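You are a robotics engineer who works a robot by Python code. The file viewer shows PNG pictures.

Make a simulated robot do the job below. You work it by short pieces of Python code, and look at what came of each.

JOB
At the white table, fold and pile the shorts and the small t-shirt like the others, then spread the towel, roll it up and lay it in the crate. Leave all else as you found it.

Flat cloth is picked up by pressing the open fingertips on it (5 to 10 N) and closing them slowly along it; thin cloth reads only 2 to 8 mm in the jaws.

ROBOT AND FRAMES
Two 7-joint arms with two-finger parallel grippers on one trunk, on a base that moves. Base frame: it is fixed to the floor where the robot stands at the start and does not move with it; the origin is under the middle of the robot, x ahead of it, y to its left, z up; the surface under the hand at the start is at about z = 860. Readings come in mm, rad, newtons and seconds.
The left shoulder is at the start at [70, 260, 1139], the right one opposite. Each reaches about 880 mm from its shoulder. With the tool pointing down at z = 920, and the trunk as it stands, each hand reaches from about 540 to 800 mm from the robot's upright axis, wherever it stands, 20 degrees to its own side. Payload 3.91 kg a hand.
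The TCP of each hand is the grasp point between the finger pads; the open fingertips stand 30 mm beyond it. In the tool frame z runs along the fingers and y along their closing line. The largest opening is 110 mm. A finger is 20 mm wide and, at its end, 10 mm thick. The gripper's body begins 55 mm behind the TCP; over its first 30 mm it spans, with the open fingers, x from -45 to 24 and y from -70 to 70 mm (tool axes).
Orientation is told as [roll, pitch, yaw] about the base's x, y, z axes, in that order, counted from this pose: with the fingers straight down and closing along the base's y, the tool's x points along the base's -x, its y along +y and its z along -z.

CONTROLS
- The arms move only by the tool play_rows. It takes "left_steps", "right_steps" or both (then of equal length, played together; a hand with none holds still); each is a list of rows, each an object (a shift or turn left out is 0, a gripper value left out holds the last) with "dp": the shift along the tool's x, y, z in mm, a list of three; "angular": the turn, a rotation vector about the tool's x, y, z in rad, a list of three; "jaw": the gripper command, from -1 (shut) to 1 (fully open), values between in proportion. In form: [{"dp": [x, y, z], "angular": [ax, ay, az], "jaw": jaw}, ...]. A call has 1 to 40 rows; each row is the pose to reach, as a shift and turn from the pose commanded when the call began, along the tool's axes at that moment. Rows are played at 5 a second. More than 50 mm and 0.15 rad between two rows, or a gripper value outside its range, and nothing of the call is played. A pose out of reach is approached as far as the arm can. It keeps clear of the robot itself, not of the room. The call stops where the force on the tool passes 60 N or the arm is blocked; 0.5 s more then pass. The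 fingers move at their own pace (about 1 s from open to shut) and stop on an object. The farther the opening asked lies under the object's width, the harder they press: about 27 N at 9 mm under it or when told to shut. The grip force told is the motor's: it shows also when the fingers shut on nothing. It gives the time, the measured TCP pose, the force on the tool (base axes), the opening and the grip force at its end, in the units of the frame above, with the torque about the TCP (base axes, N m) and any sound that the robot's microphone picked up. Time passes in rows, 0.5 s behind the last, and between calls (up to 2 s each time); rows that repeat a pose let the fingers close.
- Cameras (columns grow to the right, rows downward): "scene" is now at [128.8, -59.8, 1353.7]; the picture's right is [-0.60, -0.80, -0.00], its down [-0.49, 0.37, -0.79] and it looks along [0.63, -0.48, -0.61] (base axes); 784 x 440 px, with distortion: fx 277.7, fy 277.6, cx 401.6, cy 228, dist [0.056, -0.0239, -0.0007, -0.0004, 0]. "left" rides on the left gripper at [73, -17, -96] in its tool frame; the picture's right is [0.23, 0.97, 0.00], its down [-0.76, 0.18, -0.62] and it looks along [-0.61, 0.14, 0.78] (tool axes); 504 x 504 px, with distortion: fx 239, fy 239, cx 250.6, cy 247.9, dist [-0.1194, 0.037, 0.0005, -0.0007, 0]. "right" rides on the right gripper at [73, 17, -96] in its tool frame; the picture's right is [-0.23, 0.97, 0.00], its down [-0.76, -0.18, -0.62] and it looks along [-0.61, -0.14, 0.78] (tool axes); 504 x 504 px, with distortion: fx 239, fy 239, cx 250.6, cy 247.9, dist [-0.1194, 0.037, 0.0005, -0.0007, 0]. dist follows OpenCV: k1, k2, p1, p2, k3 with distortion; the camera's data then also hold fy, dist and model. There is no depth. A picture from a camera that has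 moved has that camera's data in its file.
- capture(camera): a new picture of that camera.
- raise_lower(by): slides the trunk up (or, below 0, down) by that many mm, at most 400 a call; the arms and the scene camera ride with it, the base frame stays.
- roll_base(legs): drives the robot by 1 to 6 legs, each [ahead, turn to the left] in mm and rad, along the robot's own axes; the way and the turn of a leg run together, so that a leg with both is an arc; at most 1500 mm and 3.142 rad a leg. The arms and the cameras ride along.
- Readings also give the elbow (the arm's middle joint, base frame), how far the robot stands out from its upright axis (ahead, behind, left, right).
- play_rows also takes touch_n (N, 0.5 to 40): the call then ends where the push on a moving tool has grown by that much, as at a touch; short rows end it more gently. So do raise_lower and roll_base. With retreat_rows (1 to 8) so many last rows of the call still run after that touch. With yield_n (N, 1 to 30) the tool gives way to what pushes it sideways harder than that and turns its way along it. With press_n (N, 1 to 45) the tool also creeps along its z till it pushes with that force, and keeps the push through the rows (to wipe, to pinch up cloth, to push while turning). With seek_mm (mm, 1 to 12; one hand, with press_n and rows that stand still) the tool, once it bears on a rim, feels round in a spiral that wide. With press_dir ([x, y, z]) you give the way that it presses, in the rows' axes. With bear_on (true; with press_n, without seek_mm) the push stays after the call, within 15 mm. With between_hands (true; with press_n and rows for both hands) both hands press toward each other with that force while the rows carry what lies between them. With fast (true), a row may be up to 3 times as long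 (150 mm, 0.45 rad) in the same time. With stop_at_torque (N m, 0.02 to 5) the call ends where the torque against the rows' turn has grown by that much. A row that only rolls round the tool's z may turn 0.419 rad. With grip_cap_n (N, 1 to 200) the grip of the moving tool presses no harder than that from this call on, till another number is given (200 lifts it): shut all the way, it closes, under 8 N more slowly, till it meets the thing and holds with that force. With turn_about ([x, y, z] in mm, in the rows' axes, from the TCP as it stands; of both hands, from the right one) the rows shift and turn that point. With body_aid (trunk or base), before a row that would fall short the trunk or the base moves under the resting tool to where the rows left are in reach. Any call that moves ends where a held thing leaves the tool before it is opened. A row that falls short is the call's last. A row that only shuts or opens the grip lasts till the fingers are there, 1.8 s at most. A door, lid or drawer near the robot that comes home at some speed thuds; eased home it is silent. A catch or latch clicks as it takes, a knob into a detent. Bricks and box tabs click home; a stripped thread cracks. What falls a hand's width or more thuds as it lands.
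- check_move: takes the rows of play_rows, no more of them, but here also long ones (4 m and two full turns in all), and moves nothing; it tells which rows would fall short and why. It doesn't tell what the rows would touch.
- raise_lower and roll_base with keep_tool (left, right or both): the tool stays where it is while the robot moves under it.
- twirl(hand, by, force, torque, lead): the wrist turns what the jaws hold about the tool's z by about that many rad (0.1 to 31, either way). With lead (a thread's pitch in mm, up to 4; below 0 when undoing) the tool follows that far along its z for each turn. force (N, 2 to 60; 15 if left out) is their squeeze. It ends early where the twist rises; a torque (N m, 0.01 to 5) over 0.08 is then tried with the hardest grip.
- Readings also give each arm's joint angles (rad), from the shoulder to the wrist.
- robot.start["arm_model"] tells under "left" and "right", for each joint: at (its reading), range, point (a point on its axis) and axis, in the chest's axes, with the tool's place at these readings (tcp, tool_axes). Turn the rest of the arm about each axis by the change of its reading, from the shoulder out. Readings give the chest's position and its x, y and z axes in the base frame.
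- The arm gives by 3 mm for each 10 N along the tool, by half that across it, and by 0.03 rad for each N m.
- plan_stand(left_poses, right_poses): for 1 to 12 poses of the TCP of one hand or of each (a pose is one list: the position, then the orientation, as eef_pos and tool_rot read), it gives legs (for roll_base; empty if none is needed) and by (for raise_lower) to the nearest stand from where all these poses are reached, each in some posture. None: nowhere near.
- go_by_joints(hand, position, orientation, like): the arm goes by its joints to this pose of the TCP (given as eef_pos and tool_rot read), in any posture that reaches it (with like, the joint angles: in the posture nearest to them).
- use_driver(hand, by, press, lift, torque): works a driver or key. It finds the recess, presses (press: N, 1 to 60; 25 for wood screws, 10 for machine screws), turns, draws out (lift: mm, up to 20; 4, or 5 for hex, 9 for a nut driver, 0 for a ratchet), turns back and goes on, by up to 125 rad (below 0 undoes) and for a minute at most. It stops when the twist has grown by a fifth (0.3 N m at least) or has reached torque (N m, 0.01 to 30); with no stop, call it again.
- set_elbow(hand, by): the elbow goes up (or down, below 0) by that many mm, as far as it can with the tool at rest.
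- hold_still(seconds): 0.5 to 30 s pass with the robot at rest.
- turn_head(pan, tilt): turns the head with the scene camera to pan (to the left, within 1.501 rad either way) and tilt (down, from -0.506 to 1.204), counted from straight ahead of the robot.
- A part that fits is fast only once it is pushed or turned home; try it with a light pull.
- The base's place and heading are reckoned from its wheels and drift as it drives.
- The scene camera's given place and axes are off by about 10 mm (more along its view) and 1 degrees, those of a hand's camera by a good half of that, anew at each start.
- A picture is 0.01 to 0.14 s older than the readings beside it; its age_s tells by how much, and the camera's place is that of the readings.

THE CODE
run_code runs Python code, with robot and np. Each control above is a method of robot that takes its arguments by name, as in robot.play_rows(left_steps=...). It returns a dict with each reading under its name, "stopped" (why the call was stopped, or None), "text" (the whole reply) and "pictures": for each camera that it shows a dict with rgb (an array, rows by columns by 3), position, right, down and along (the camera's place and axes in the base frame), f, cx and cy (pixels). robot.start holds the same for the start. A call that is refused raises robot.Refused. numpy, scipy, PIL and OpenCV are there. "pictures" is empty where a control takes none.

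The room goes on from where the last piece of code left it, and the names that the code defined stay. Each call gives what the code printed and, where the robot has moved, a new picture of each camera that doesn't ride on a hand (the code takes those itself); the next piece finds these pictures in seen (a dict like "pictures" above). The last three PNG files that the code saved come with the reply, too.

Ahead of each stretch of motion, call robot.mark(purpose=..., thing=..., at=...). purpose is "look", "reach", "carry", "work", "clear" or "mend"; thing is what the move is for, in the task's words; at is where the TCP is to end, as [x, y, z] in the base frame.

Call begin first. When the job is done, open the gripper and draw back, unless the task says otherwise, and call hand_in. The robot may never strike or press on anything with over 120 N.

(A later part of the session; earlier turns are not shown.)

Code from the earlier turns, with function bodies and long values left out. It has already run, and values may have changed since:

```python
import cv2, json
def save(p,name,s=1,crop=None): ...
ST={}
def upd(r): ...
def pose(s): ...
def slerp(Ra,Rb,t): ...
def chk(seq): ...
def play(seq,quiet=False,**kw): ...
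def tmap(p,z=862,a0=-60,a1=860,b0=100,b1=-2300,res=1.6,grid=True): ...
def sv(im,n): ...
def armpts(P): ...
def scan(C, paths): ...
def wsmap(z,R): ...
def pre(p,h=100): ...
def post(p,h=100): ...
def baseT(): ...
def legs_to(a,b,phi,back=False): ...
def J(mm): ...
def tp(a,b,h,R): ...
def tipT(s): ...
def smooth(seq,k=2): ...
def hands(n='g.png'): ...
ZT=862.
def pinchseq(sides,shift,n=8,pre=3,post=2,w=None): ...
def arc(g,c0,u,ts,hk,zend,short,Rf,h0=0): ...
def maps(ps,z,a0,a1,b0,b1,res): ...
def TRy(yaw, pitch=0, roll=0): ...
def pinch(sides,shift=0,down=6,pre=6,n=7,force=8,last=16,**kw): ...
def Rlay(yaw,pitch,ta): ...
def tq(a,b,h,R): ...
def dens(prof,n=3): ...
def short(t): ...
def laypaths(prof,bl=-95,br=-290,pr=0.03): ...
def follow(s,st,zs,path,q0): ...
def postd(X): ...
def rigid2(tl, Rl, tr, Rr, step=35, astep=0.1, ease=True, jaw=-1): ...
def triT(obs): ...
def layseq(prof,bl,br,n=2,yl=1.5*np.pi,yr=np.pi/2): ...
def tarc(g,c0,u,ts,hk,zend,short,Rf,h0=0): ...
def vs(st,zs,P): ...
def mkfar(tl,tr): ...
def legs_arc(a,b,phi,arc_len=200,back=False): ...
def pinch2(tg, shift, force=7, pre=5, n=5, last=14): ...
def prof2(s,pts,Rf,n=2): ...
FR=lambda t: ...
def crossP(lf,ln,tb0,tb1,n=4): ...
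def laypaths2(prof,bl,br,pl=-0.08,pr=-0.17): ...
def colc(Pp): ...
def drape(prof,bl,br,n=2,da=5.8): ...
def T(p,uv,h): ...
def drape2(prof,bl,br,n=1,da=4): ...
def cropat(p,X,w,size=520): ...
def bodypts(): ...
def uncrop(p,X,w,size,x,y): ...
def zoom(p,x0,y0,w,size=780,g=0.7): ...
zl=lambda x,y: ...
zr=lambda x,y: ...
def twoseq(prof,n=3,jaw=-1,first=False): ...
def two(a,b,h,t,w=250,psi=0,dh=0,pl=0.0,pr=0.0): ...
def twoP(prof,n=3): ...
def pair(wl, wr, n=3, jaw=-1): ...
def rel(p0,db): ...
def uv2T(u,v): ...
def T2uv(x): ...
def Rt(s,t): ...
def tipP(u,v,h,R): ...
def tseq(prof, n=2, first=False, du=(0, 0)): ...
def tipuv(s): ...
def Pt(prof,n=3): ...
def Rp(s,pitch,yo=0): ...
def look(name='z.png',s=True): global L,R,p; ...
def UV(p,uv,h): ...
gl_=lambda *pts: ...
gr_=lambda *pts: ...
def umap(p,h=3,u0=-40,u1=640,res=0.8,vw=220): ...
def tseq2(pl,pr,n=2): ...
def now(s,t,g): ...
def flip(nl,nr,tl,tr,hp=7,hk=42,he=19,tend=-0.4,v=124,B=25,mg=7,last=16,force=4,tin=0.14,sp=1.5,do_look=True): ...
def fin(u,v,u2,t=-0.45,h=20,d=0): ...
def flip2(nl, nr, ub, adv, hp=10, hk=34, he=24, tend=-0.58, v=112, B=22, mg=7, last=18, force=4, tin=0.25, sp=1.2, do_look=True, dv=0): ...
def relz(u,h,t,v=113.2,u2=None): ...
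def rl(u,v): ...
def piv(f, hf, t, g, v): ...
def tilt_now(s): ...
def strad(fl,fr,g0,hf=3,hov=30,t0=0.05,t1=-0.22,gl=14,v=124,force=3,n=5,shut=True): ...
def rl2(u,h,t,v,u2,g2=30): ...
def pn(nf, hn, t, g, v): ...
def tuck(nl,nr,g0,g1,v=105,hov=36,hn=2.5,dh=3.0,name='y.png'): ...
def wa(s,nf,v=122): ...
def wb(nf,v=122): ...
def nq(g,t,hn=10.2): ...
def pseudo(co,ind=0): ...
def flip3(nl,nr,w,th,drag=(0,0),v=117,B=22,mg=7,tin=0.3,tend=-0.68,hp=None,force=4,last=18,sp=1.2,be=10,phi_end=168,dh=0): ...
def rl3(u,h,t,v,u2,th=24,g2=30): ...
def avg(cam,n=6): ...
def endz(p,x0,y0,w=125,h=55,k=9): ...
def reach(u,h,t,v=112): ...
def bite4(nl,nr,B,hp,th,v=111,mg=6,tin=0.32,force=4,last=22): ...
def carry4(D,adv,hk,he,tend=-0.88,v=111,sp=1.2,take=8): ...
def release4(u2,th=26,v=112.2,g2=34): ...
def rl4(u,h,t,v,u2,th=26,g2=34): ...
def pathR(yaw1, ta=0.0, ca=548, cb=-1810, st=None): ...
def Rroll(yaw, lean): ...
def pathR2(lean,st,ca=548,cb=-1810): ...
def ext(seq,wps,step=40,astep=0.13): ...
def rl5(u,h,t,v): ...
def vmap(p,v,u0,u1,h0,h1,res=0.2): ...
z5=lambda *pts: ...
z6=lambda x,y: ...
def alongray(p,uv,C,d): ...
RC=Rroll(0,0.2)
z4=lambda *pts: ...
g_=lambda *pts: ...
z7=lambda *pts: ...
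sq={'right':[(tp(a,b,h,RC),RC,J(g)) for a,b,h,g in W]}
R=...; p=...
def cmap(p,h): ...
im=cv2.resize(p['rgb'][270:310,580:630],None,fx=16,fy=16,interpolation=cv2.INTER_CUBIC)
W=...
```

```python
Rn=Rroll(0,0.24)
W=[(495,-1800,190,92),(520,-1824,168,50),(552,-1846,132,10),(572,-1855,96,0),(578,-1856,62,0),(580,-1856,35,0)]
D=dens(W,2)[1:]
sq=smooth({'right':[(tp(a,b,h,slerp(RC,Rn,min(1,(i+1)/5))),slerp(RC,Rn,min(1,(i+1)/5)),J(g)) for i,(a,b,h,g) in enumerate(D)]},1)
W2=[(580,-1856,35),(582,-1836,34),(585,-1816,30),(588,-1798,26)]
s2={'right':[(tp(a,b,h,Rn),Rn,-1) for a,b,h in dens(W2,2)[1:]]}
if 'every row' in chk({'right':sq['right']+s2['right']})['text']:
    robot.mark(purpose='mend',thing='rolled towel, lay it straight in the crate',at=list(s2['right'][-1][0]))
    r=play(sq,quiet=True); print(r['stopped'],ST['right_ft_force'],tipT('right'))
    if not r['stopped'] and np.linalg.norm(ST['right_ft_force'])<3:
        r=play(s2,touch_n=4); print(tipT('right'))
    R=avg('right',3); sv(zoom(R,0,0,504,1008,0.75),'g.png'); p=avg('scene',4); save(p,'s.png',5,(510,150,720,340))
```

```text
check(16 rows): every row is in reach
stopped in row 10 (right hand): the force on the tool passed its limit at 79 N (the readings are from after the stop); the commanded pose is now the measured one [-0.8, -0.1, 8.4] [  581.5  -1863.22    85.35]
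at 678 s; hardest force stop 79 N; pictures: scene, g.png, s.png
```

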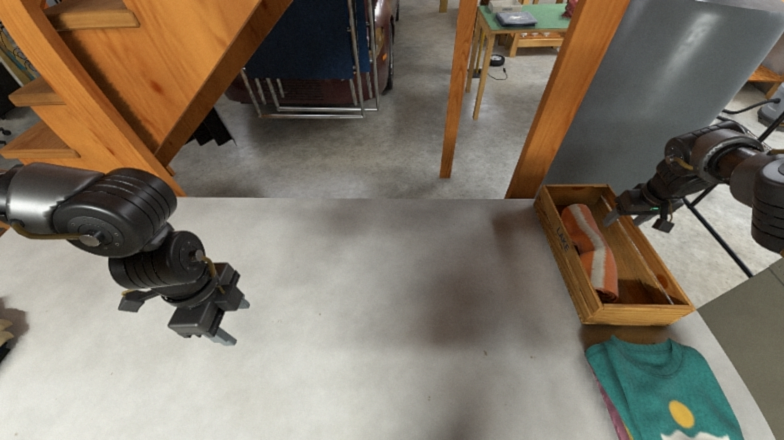

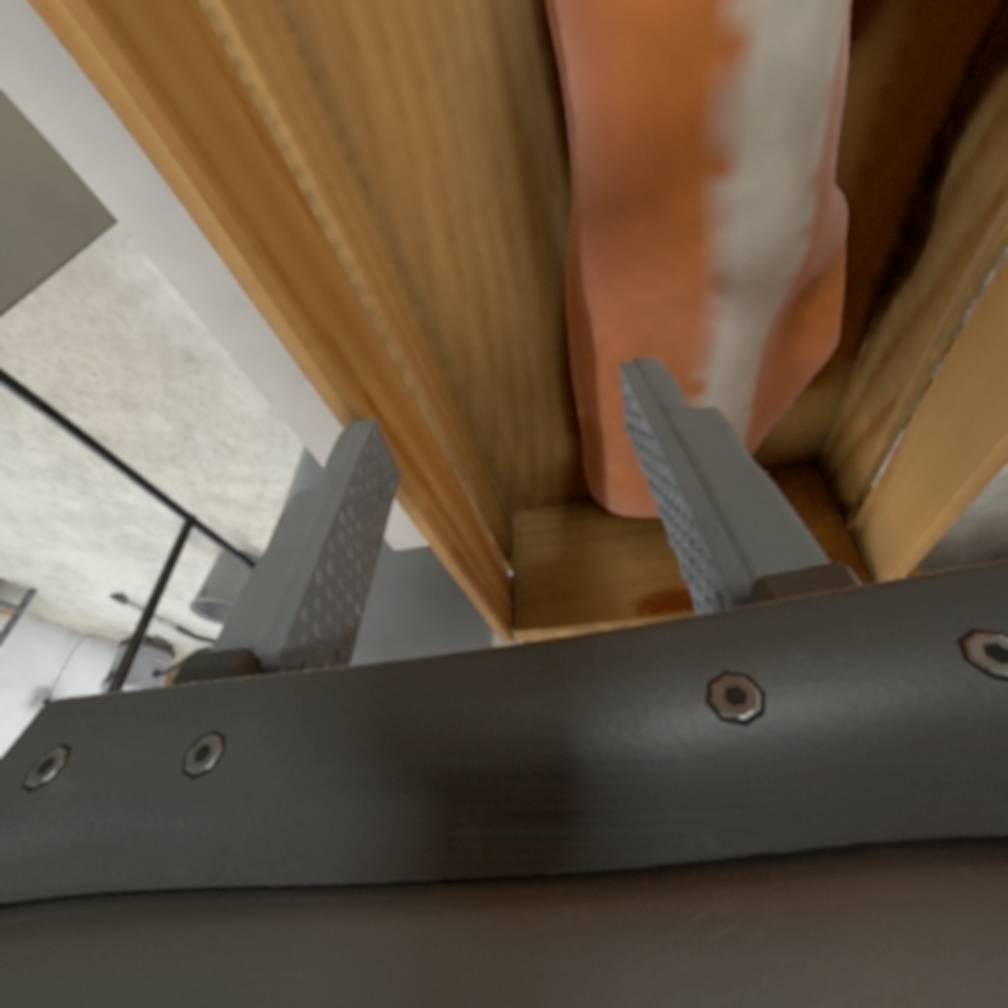

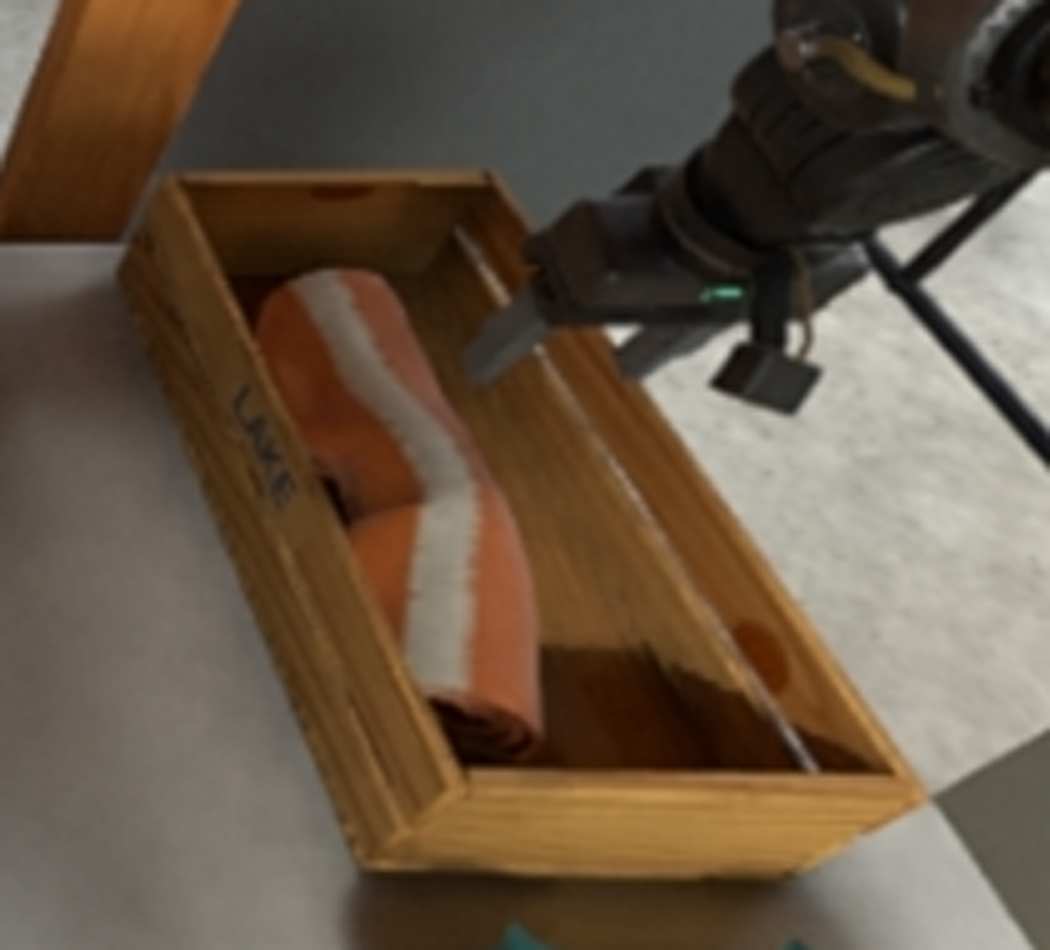

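```python
print('gap',ST['right_finger_gap'],ST['right_gripper_force'],ST['right_ft_force'],ST['right_tool_rot'])
t=tipT('right'); R1=pose('right')[1]
robot.mark(purpose='mend',thing='rolled towel, lay it straight in the crate',at=list(tp(580,-1852,108,Rn)))
q=[(tp(t[0],t[1],t[2]+8,R1),R1,None),(tp(t[0],t[1]+2,t[2]+20,slerp(R1,Rn,0.5)),slerp(R1,Rn,0.5),None),(tp(580,-1856,110,Rn),Rn,J(30)),(tp(580,-1854,110,Rn),Rn,-1),(tp(580,-1854,110,Rn),Rn,-1)]
r=play({'right':q},grip_cap_n=200); print(tipT('right'))
R=avg('right',3); sv(zoom(R,0,0,504,1008,0.75),'g.png'); p=avg('scene',4); save(p,'s.png',5,(510,150,720,340))
```

```text
gap 64.0 0.1 [-0.8, -0.1, 8.4] [-0.066, -0.239, 0.721]
left [917.0, -1245.7, 1040.5] [0.0, 0.002, -0.789] F [-0.3, 0.0, -0.2] gap 59.4 gf 0.0 elb [755.0, -1110.0, 1406.0] q [1.813, 0.864, -2.197, 2.384, -1.15, -0.201, 1.461]
right [1742.6, -1698.5, 1001.3] [0.014, -0.236, 0.724] F [0.5, -0.7, -0.3] gap 0.0 gf 21.5 elb [1477.0, -1823.0, 1321.0] q [1.491, 0.696, -2.044, 0.6, -0.948, 0.387, 1.679]
t 679.7 base [872.9, -1725.4, 0.749] out [690.0, 280.0, 610.0, 630.0] chest [873.8, -1725.4, 1360.1]
>> right joints allow a turn about the tool's z of: [1.745, -5.061]
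>> stops so far: 1, the hardest at 79 N
[  578.6  -1854.52   107.8 ]
at 680 s; pictures: scene, g.png, s.png
```

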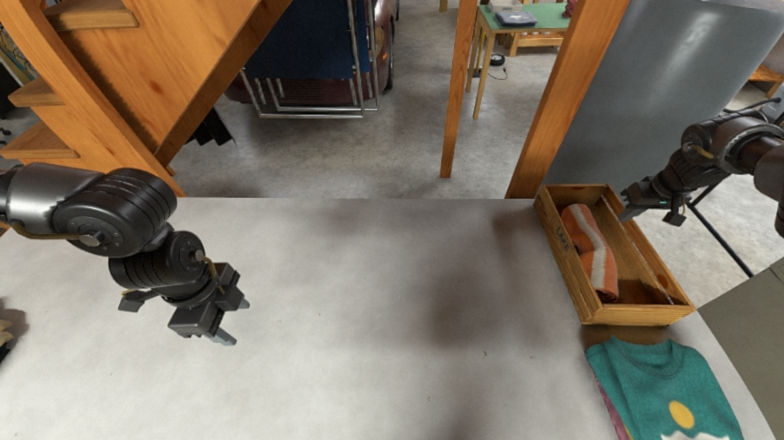

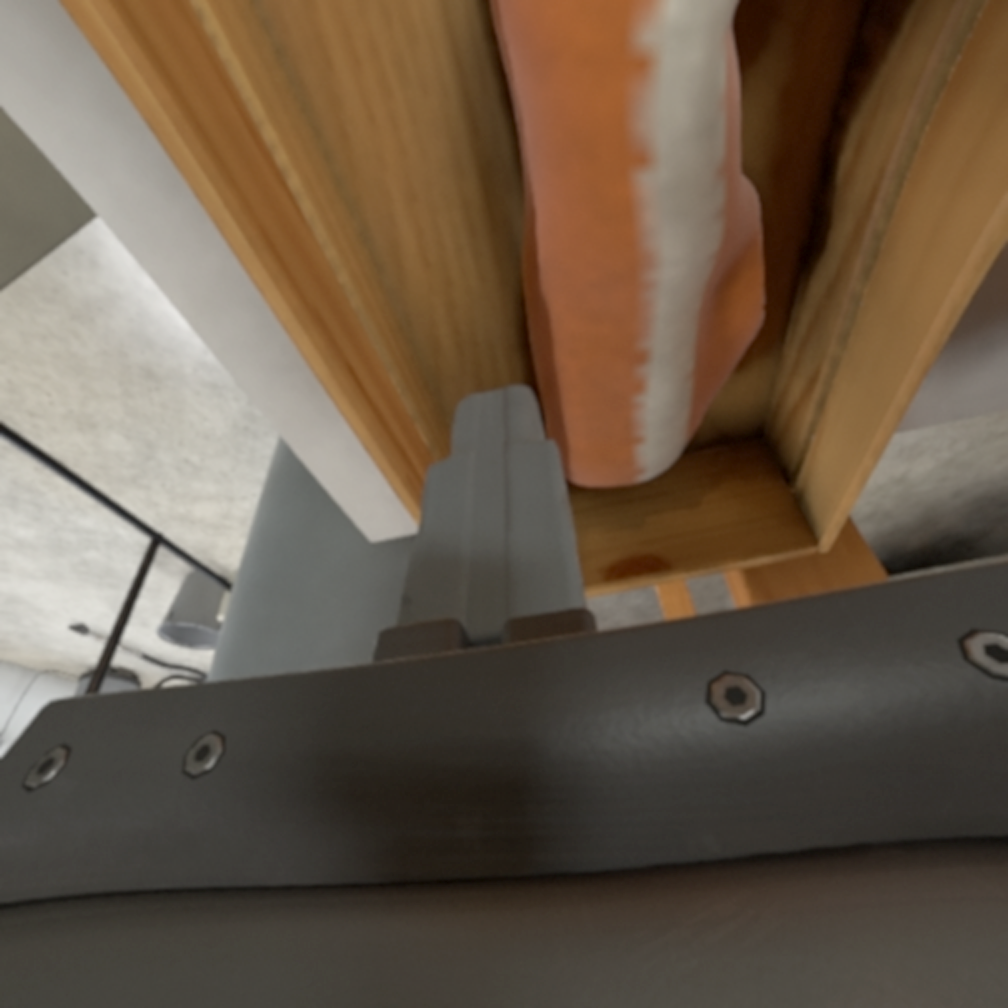

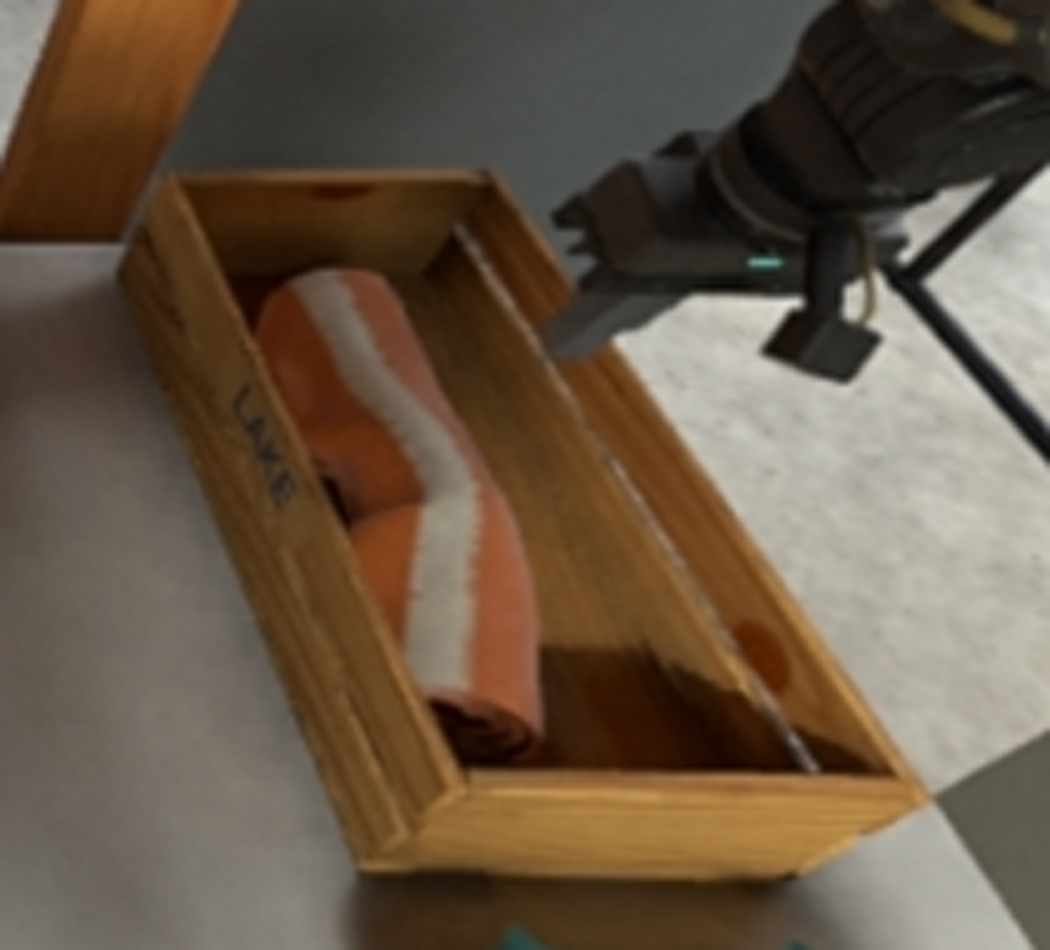

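```python
h2=lambda *pts:[(x/2,y/2) for x,y in pts]
print('roll right side',T(R,h2((495,5),(524,170),(525,300),(548,430)),32).tolist())
print('right rim inner',T(R,h2((85,0),(420,515)),98).tolist(),'floor line',T(R,h2((265,0),(435,400)),9).tolist())
print('left wall floor line',T(R,h2((870,20),(765,435)),9).tolist(),'rim',T(R,h2((822,550),(1000,250)),98).tolist())
print('bulge',T(R,h2((763,300),(745,180)),25).tolist())
print(triT([(R,(822/2,551/2)),(p,z7((173,173))[0])]))
```

```text
roll right side [[498.0, -1830.0], [541.0, -1830.0], [589.0, -1839.0], [665.0, -1842.0]]
right rim inner [[478.0, -1899.0], [631.0, -1897.0]] floor line [[482.0, -1896.0], [647.0, -1898.0]]
left wall floor line [[532.0, -1708.0], [733.0, -1705.0]] rim [[728.0, -1711.0], [568.0, -1710.0]]
bulge [[619.0, -1734.0], [565.0, -1750.0]]
(array([  737., -1707.,    95.]), array([0.6, 0.6]))
at 680 s; pictures: none, as the robot has not moved
```

```python
W=[(579,-1855,108),(577,-1860,84),(576,-1861,58),(576,-1859,37),(579,-1840,35),(582,-1820,31),(586,-1802,27)]
s2={'right':[(tp(a,b,h,Rn),Rn,None) for a,b,h in dens(W,2)[1:]]}
if ST['right_finger_gap']<3 and 'every row' in chk(s2)['text']:
    robot.mark(purpose='mend',thing='rolled towel, lay it straight in the crate',at=list(s2['right'][-1][0]))
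    r=play(s2,touch_n=5); print(tipT('right'))
    R=avg('right',3); sv(zoom(R,0,0,504,1008,0.75),'g.png'); p=avg('scene',4); save(p,'s.png',5,(510,150,720,340))
```

```text
check(12 rows): every row is in reach
left [917.0, -1245.8, 1040.3] [0.0, 0.002, -0.789] F [-0.2, -0.3, -0.3] gap 59.4 gf 0.0 elb [755.0, -1110.0, 1406.0] q [1.815, 0.864, -2.197, 2.386, -1.15, -0.199, 1.463]
right [1713.1, -1653.7, 920.9] [0.005, -0.236, 0.726] F [0.6, -1.3, 0.6] gap 0.0 gf 20.7 elb [1461.0, -1788.0, 1267.1] q [1.326, 0.585, -1.991, 0.536, -0.838, 0.319, 1.756]
t 685.4 base [872.9, -1725.4, 0.749] out [700.0, 280.0, 610.0, 570.0] chest [873.8, -1725.3, 1359.3]
>> right joints allow a turn about the tool's z of: [1.571, -5.236]
>> stops so far: 1, the hardest at 79 N
[  586.34 -1801.7     27.39]
at 686 s; pictures: scene, g.png, s.png
```

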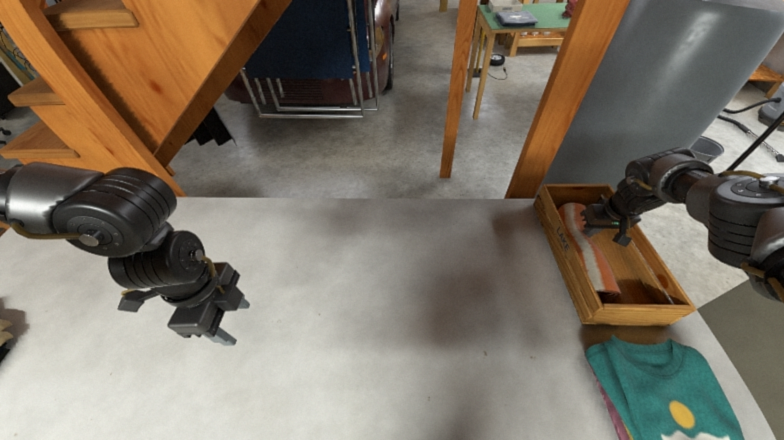

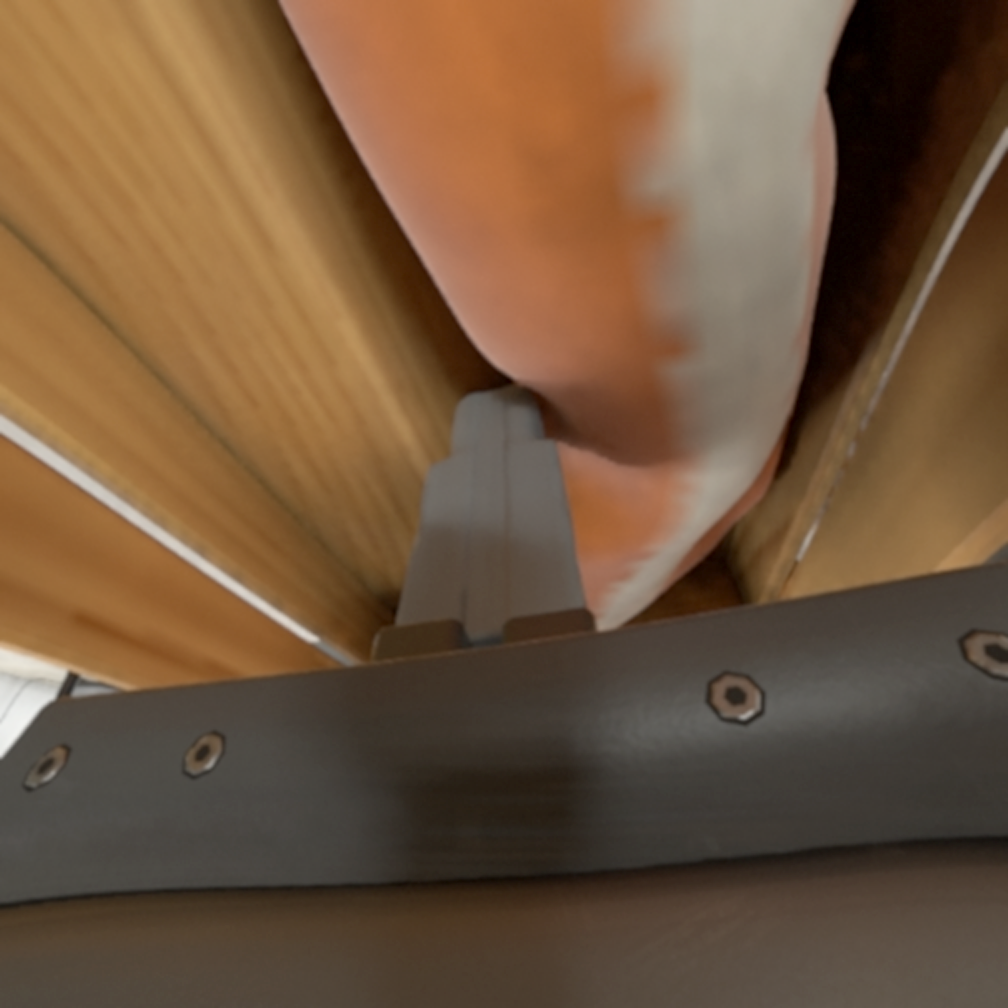

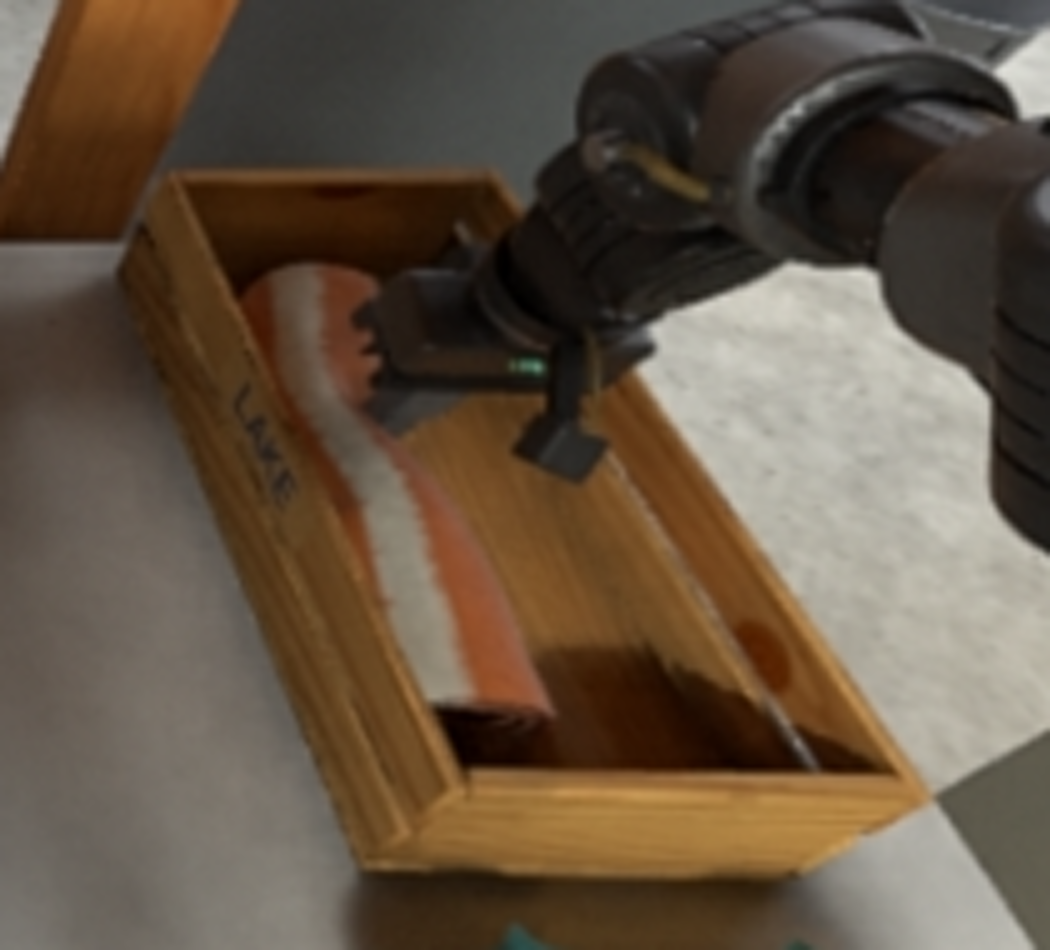

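```python
W=[(586,-1802,27,0),(582,-1820,36,0),(576,-1832,58,0),(566,-1832,92,0),(548,-1822,135,0),(515,-1802,178,30),(478,-1785,210,80),(455,-1775,222,100)]
D=dens(W,2)[1:]
sq=smooth({'right':[(tp(a,b,h,slerp(Rn,Rroll(0,0.1),(i+1)/len(D))),slerp(Rn,Rroll(0,0.1),(i+1)/len(D)),J(g)) for i,(a,b,h,g) in enumerate(D)]},1)
if 'every row' in chk(sq)['text']:
    robot.mark(purpose='clear',thing='rolled towel',at=list(sq['right'][-1][0]))
    r=play(sq); R=avg('right',4); sv(zoom(R,0,0,504,1008,0.75),'g.png'); p=avg('scene',5); save(p,'s.png',5,(510,150,720,340))
    sv(np.hstack([cmap(R,38),cmap(p,50)]),'m.png')
```

```text
check(14 rows): every row is in reach
left [916.7, -1246.0, 1040.3] [0.0, 0.002, -0.789] F [-0.4, -0.3, 0.0] gap 59.4 gf 0.0 elb [755.0, -1110.0, 1406.0] q [1.813, 0.864, -2.197, 2.384, -1.15, -0.201, 1.461]
right [1598.4, -1719.2, 1114.2] [-0.005, -0.105, 0.728] F [0.4, -0.5, -0.3] gap 99.7 gf 0.2 elb [1469.0, -1943.0, 1419.0] q [1.897, 1.004, -2.047, 1.574, -1.285, 0.112, 2.15]
t 688.8 base [872.9, -1725.4, 0.749] out [580.0, 280.0, 610.0, 640.0] chest [873.5, -1725.6, 1359.8]
>> right joints allow a turn about the tool's z of: [0.873, -5.236]
>> stops so far: 1, the hardest at 79 N
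at 689 s; pictures: scene, g.png, s.png, m.png
```

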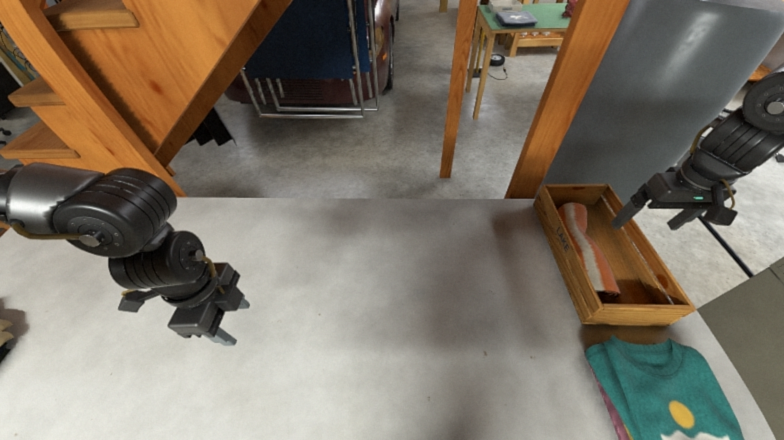

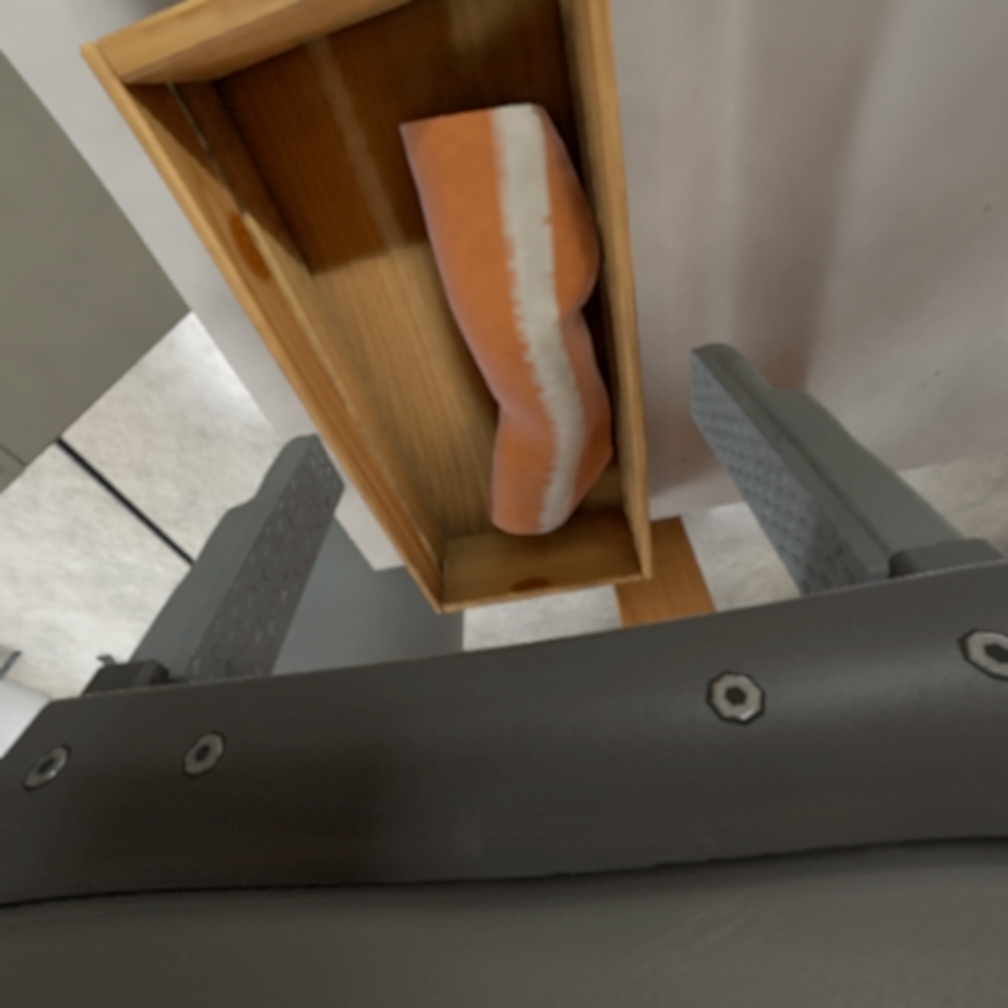

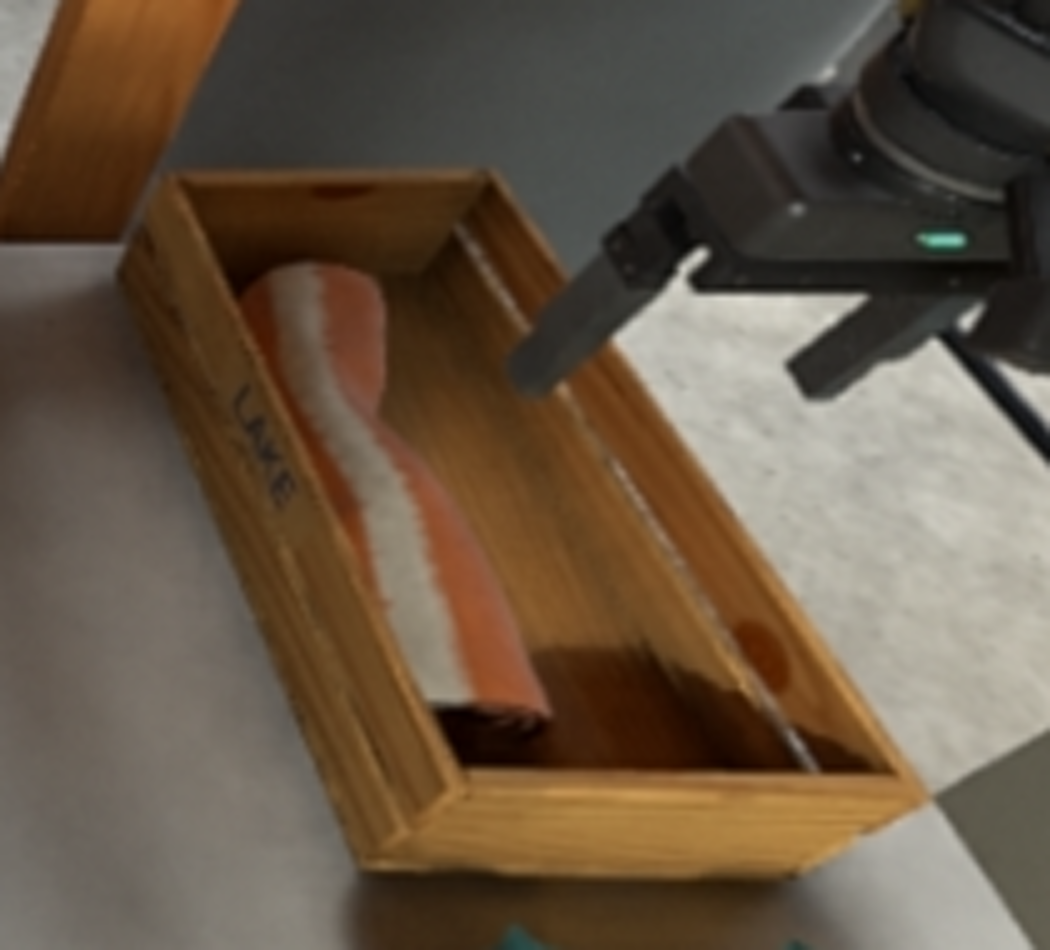

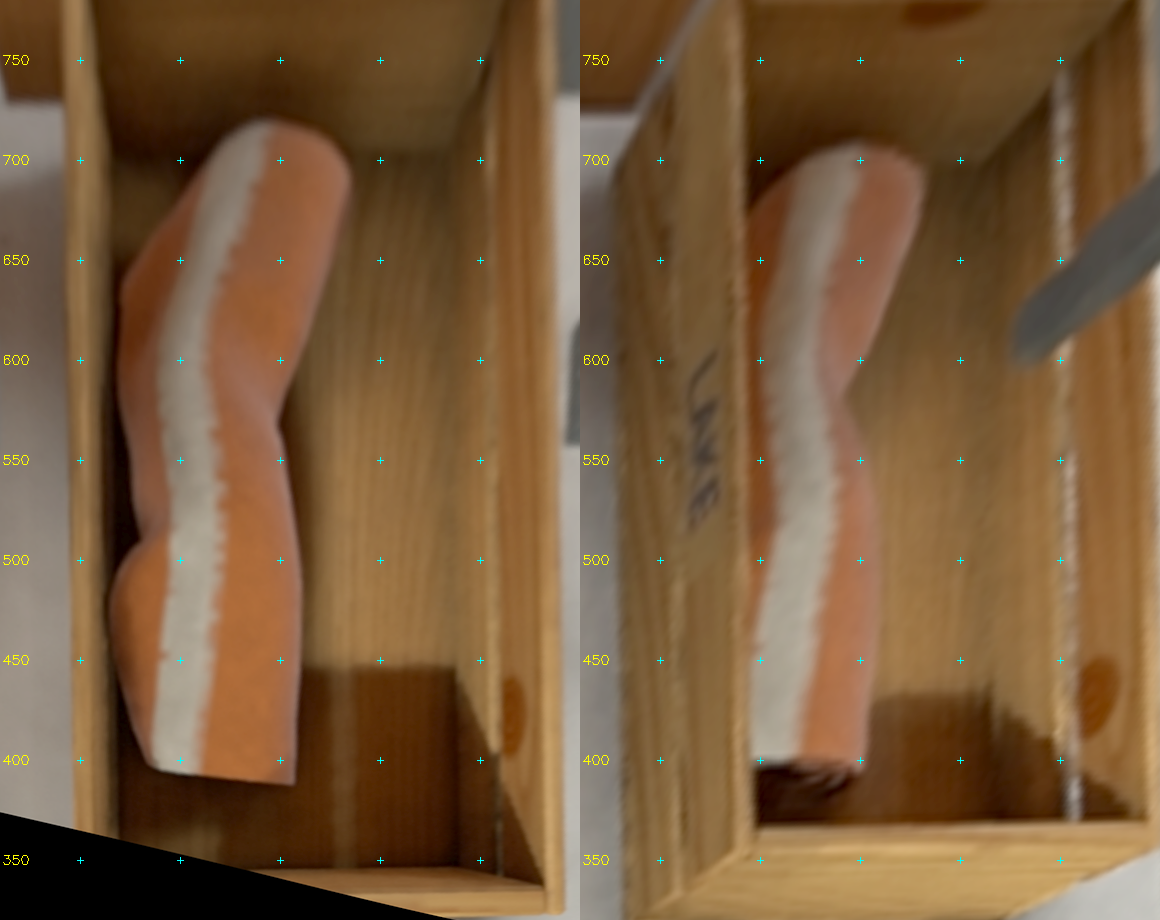

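```python
def pth(lean,aa,yaw=0):
    Rk=Rroll(yaw,lean)
    return {'right':[(tq(a,b,h,Rk),Rk) for a,b,h in [(560,-1830,170),(aa-30,-1856,120),(aa-10,-1858,80),(aa,-1856,42),(aa+3,-1810,34)]]}
b0=baseT(); print(b0)
for st,zs in [(tuple(b0),1358),(tuple(b0),1270),((-76,-1297,0.02),1358),((-76,-1296,0.12),1358),((-76,-1296,0.2),1358)]:
    for lean in (0.3,0.42,0.55):
        print(np.round(st,2),zs,lean,vs(st,zs,pth(lean,650))[:130])
```

```text
[  -95.75 -1297.48     0.02]
[  -95.75 -1297.48     0.02] 1358 0.3 right : row 3, 4, 5 (row 3: joint 3 at its end ; short by 23.0 mm and 0.0 rad)
[  -95.75 -1297.48     0.02] 1358 0.42 right : row 4 (row 4: joint 3 at its end ; short by 19.0 mm and 0.0 rad)
[  -95.75 -1297.48     0.02] 1358 0.55 every row is in reach
[  -95.75 -1297.48     0.02] 1270 0.3 right : row 4 (row 4: joint 3 at its end ; short by 40.0 mm and 0.0 rad)
[  -95.75 -1297.48     0.02] 1270 0.42 every row is in reach
[  -95.75 -1297.48     0.02] 1270 0.55 every row is in reach
[  -76.   -1297.       0.02] 1358 0.3 right : row 4 (row 4: joint 3 at its end ; short by 30.0 mm and 0.0 rad)
[  -76.   -1297.       0.02] 1358 0.42 every row is in reach
[  -76.   -1297.       0.02] 1358 0.55 every row is in reach
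[  -76.   -1296.       0.12] 1358 0.3 every row is in reach
[  -76.   -1296.       0.12] 1358 0.42 every row is in reach
[  -76.   -1296.       0.12] 1358 0.55 every row is in reach
[  -76.  -1296.      0.2] 1358 0.3 every row is in reach
[  -76.  -1296.      0.2] 1358 0.42 every row is in reach
[  -76.  -1296.      0.2] 1358 0.55 every row is in reach
at 689 s; pictures: scene
```

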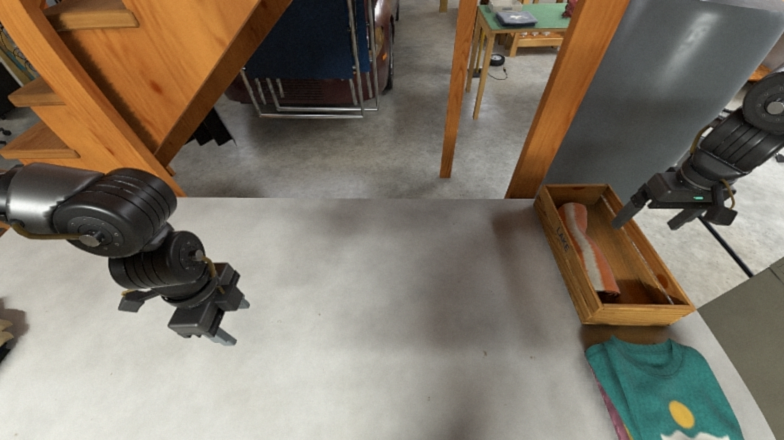

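```python
Rn=Rroll(0,0.3)
robot.mark(purpose='mend',thing='rolled towel, lay it straight in the crate',at=list(tp(656,-1810,30,Rn)))
r=upd(robot.roll_base(legs=[[10.,0.19]],keep_tool='right')); print(r['stopped'],baseT(),tipT('right'))
t=tipT('right'); R1=pose('right')[1]
W=[(*t,100),(500,-1792,212,0),(560,-1820,188,0),(612,-1843,155,0),(640,-1852,122,0)]
D=dens(W,2)[1:]
sq=smooth({'right':[(tp(a,b,h,slerp(R1,Rn,min(1,(i+1)/6))),slerp(R1,Rn,min(1,(i+1)/6)),-1) for i,(a,b,h,g) in enumerate(D)]},1)
W2=[(640,-1852,122),(648,-1853,92),(652,-1853,62),(653,-1851,37),(655,-1831,35),(657,-1810,30)]
s2={'right':[(tp(a,b,h,Rn),Rn,None) for a,b,h in dens(W2,2)[1:]]}
if not r['stopped'] and 'every row' in chk({'right':sq['right']+s2['right']})['text']:
    r=play(sq); R=avg('right',3); sv(zoom(R,0,0,504,1008,0.75),'g.png'); p=avg('scene',3)
```

```text
None [  -85.55 -1296.39     0.21] [  453.51 -1774.01   220.41]
check(18 rows): every row is in reach
left [832.2, -1239.2, 1040.4] [0.0, 0.002, -0.6] F [0.0, -0.5, 0.0] gap 59.4 gf 0.0 elb [647.0, -1136.0, 1405.0] q [1.806, 0.867, -2.189, 2.384, -1.155, -0.201, 1.461]
right [1785.0, -1655.9, 1015.7] [0.0, -0.3, 0.728] F [0.5, -0.6, -0.2] gap 0.0 gf 21.2 elb [1510.0, -1797.0, 1337.0] q [1.536, 0.956, -2.091, 0.716, -0.853, 0.356, 1.742]
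t 694.4 base [884.5, -1720.3, 0.937] out [610.0, 280.0, 610.0, 750.0] chest [880.2, -1718.3, 1360.3]
>> right joints allow a turn about the tool's z of: [2.094, -5.061]
>> stops so far: 1, the hardest at 79 N
at 694 s; pictures: scene, g.png
```

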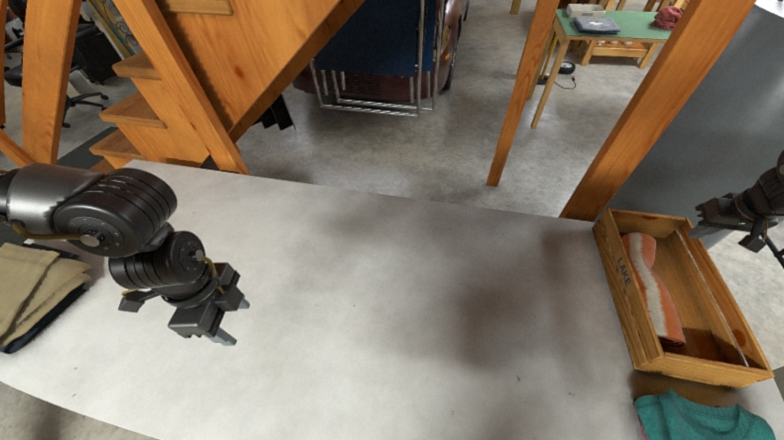

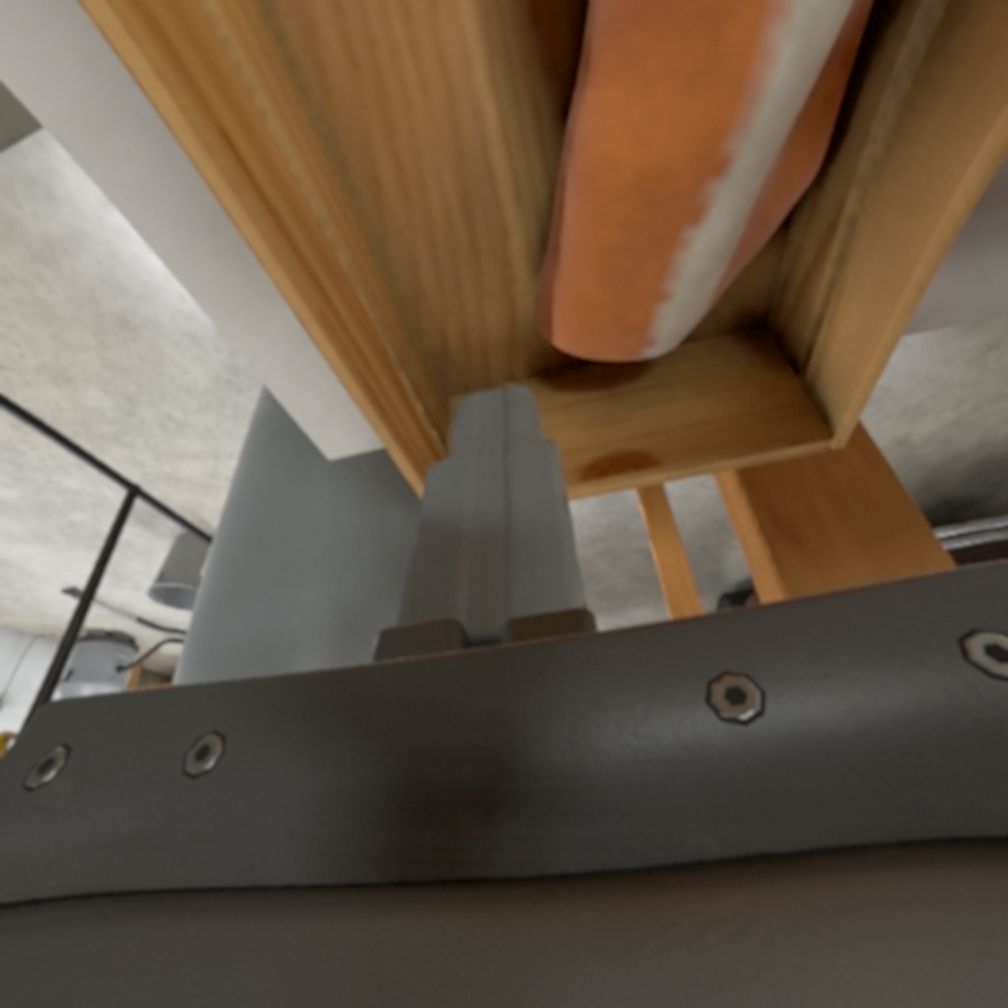

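```python
rs=T(R,h2((587,10),(562,170),(540,300)),32); rw=T(R,h2((120,0),(430,480)),98); lw=T(R,h2((835,440),(1000,130)),98)
print('roll right',rs.tolist(),'right rim',rw.tolist(),'left rim',lw.tolist(),tipT('right'))
side=np.interp(655,rs[:,0],rs[:,1]); wall=rw[:,1].mean(); lwall=lw[:,1].mean(); print(side,wall,lwall)
ok=(-1838<side<-1815) and (-1905<wall<-1888) and ST['right_finger_gap']<3
if ok:
    r=play(s2,touch_n=5); print(tipT('right'))
    R=avg('right',3); sv(zoom(R,0,0,504,1008,0.75),'g.png'); p=avg('scene',4); save(p,'s.png',4,(570,180,784,400))
```

```text
roll right [[574.0, -1801.0], [616.0, -1814.0], [668.0, -1831.0]] right rim [[542.0, -1895.0], [697.0, -1892.0]] left rim [[724.0, -1714.0], [606.0, -1715.0]] [  640.44 -1851.26   122.08]
-1826.75 -1893.5 -1714.5
left [832.3, -1239.1, 1040.3] [0.0, 0.002, -0.6] F [-0.3, -0.1, -0.1] gap 59.4 gf 0.0 elb [647.0, -1136.0, 1405.0] q [1.806, 0.867, -2.189, 2.384, -1.155, -0.201, 1.461]
right [1770.3, -1613.8, 924.1] [-0.002, -0.3, 0.728] F [0.7, -0.7, 0.0] gap 0.0 gf 21.0 elb [1491.0, -1737.0, 1267.0] q [1.3, 0.764, -2.138, 0.49, -0.641, 0.456, 1.887]
t 700.1 base [884.5, -1720.3, 0.937] out [640.0, 280.0, 610.0, 710.0] chest [880.3, -1718.2, 1360.3]
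>> right joints allow a turn about the tool's z of: [1.396, -5.236]
>> stops so far: 1, the hardest at 79 N
[  657.44 -1810.1     30.48]
at 700 s; pictures: scene, g.png, s.png
```

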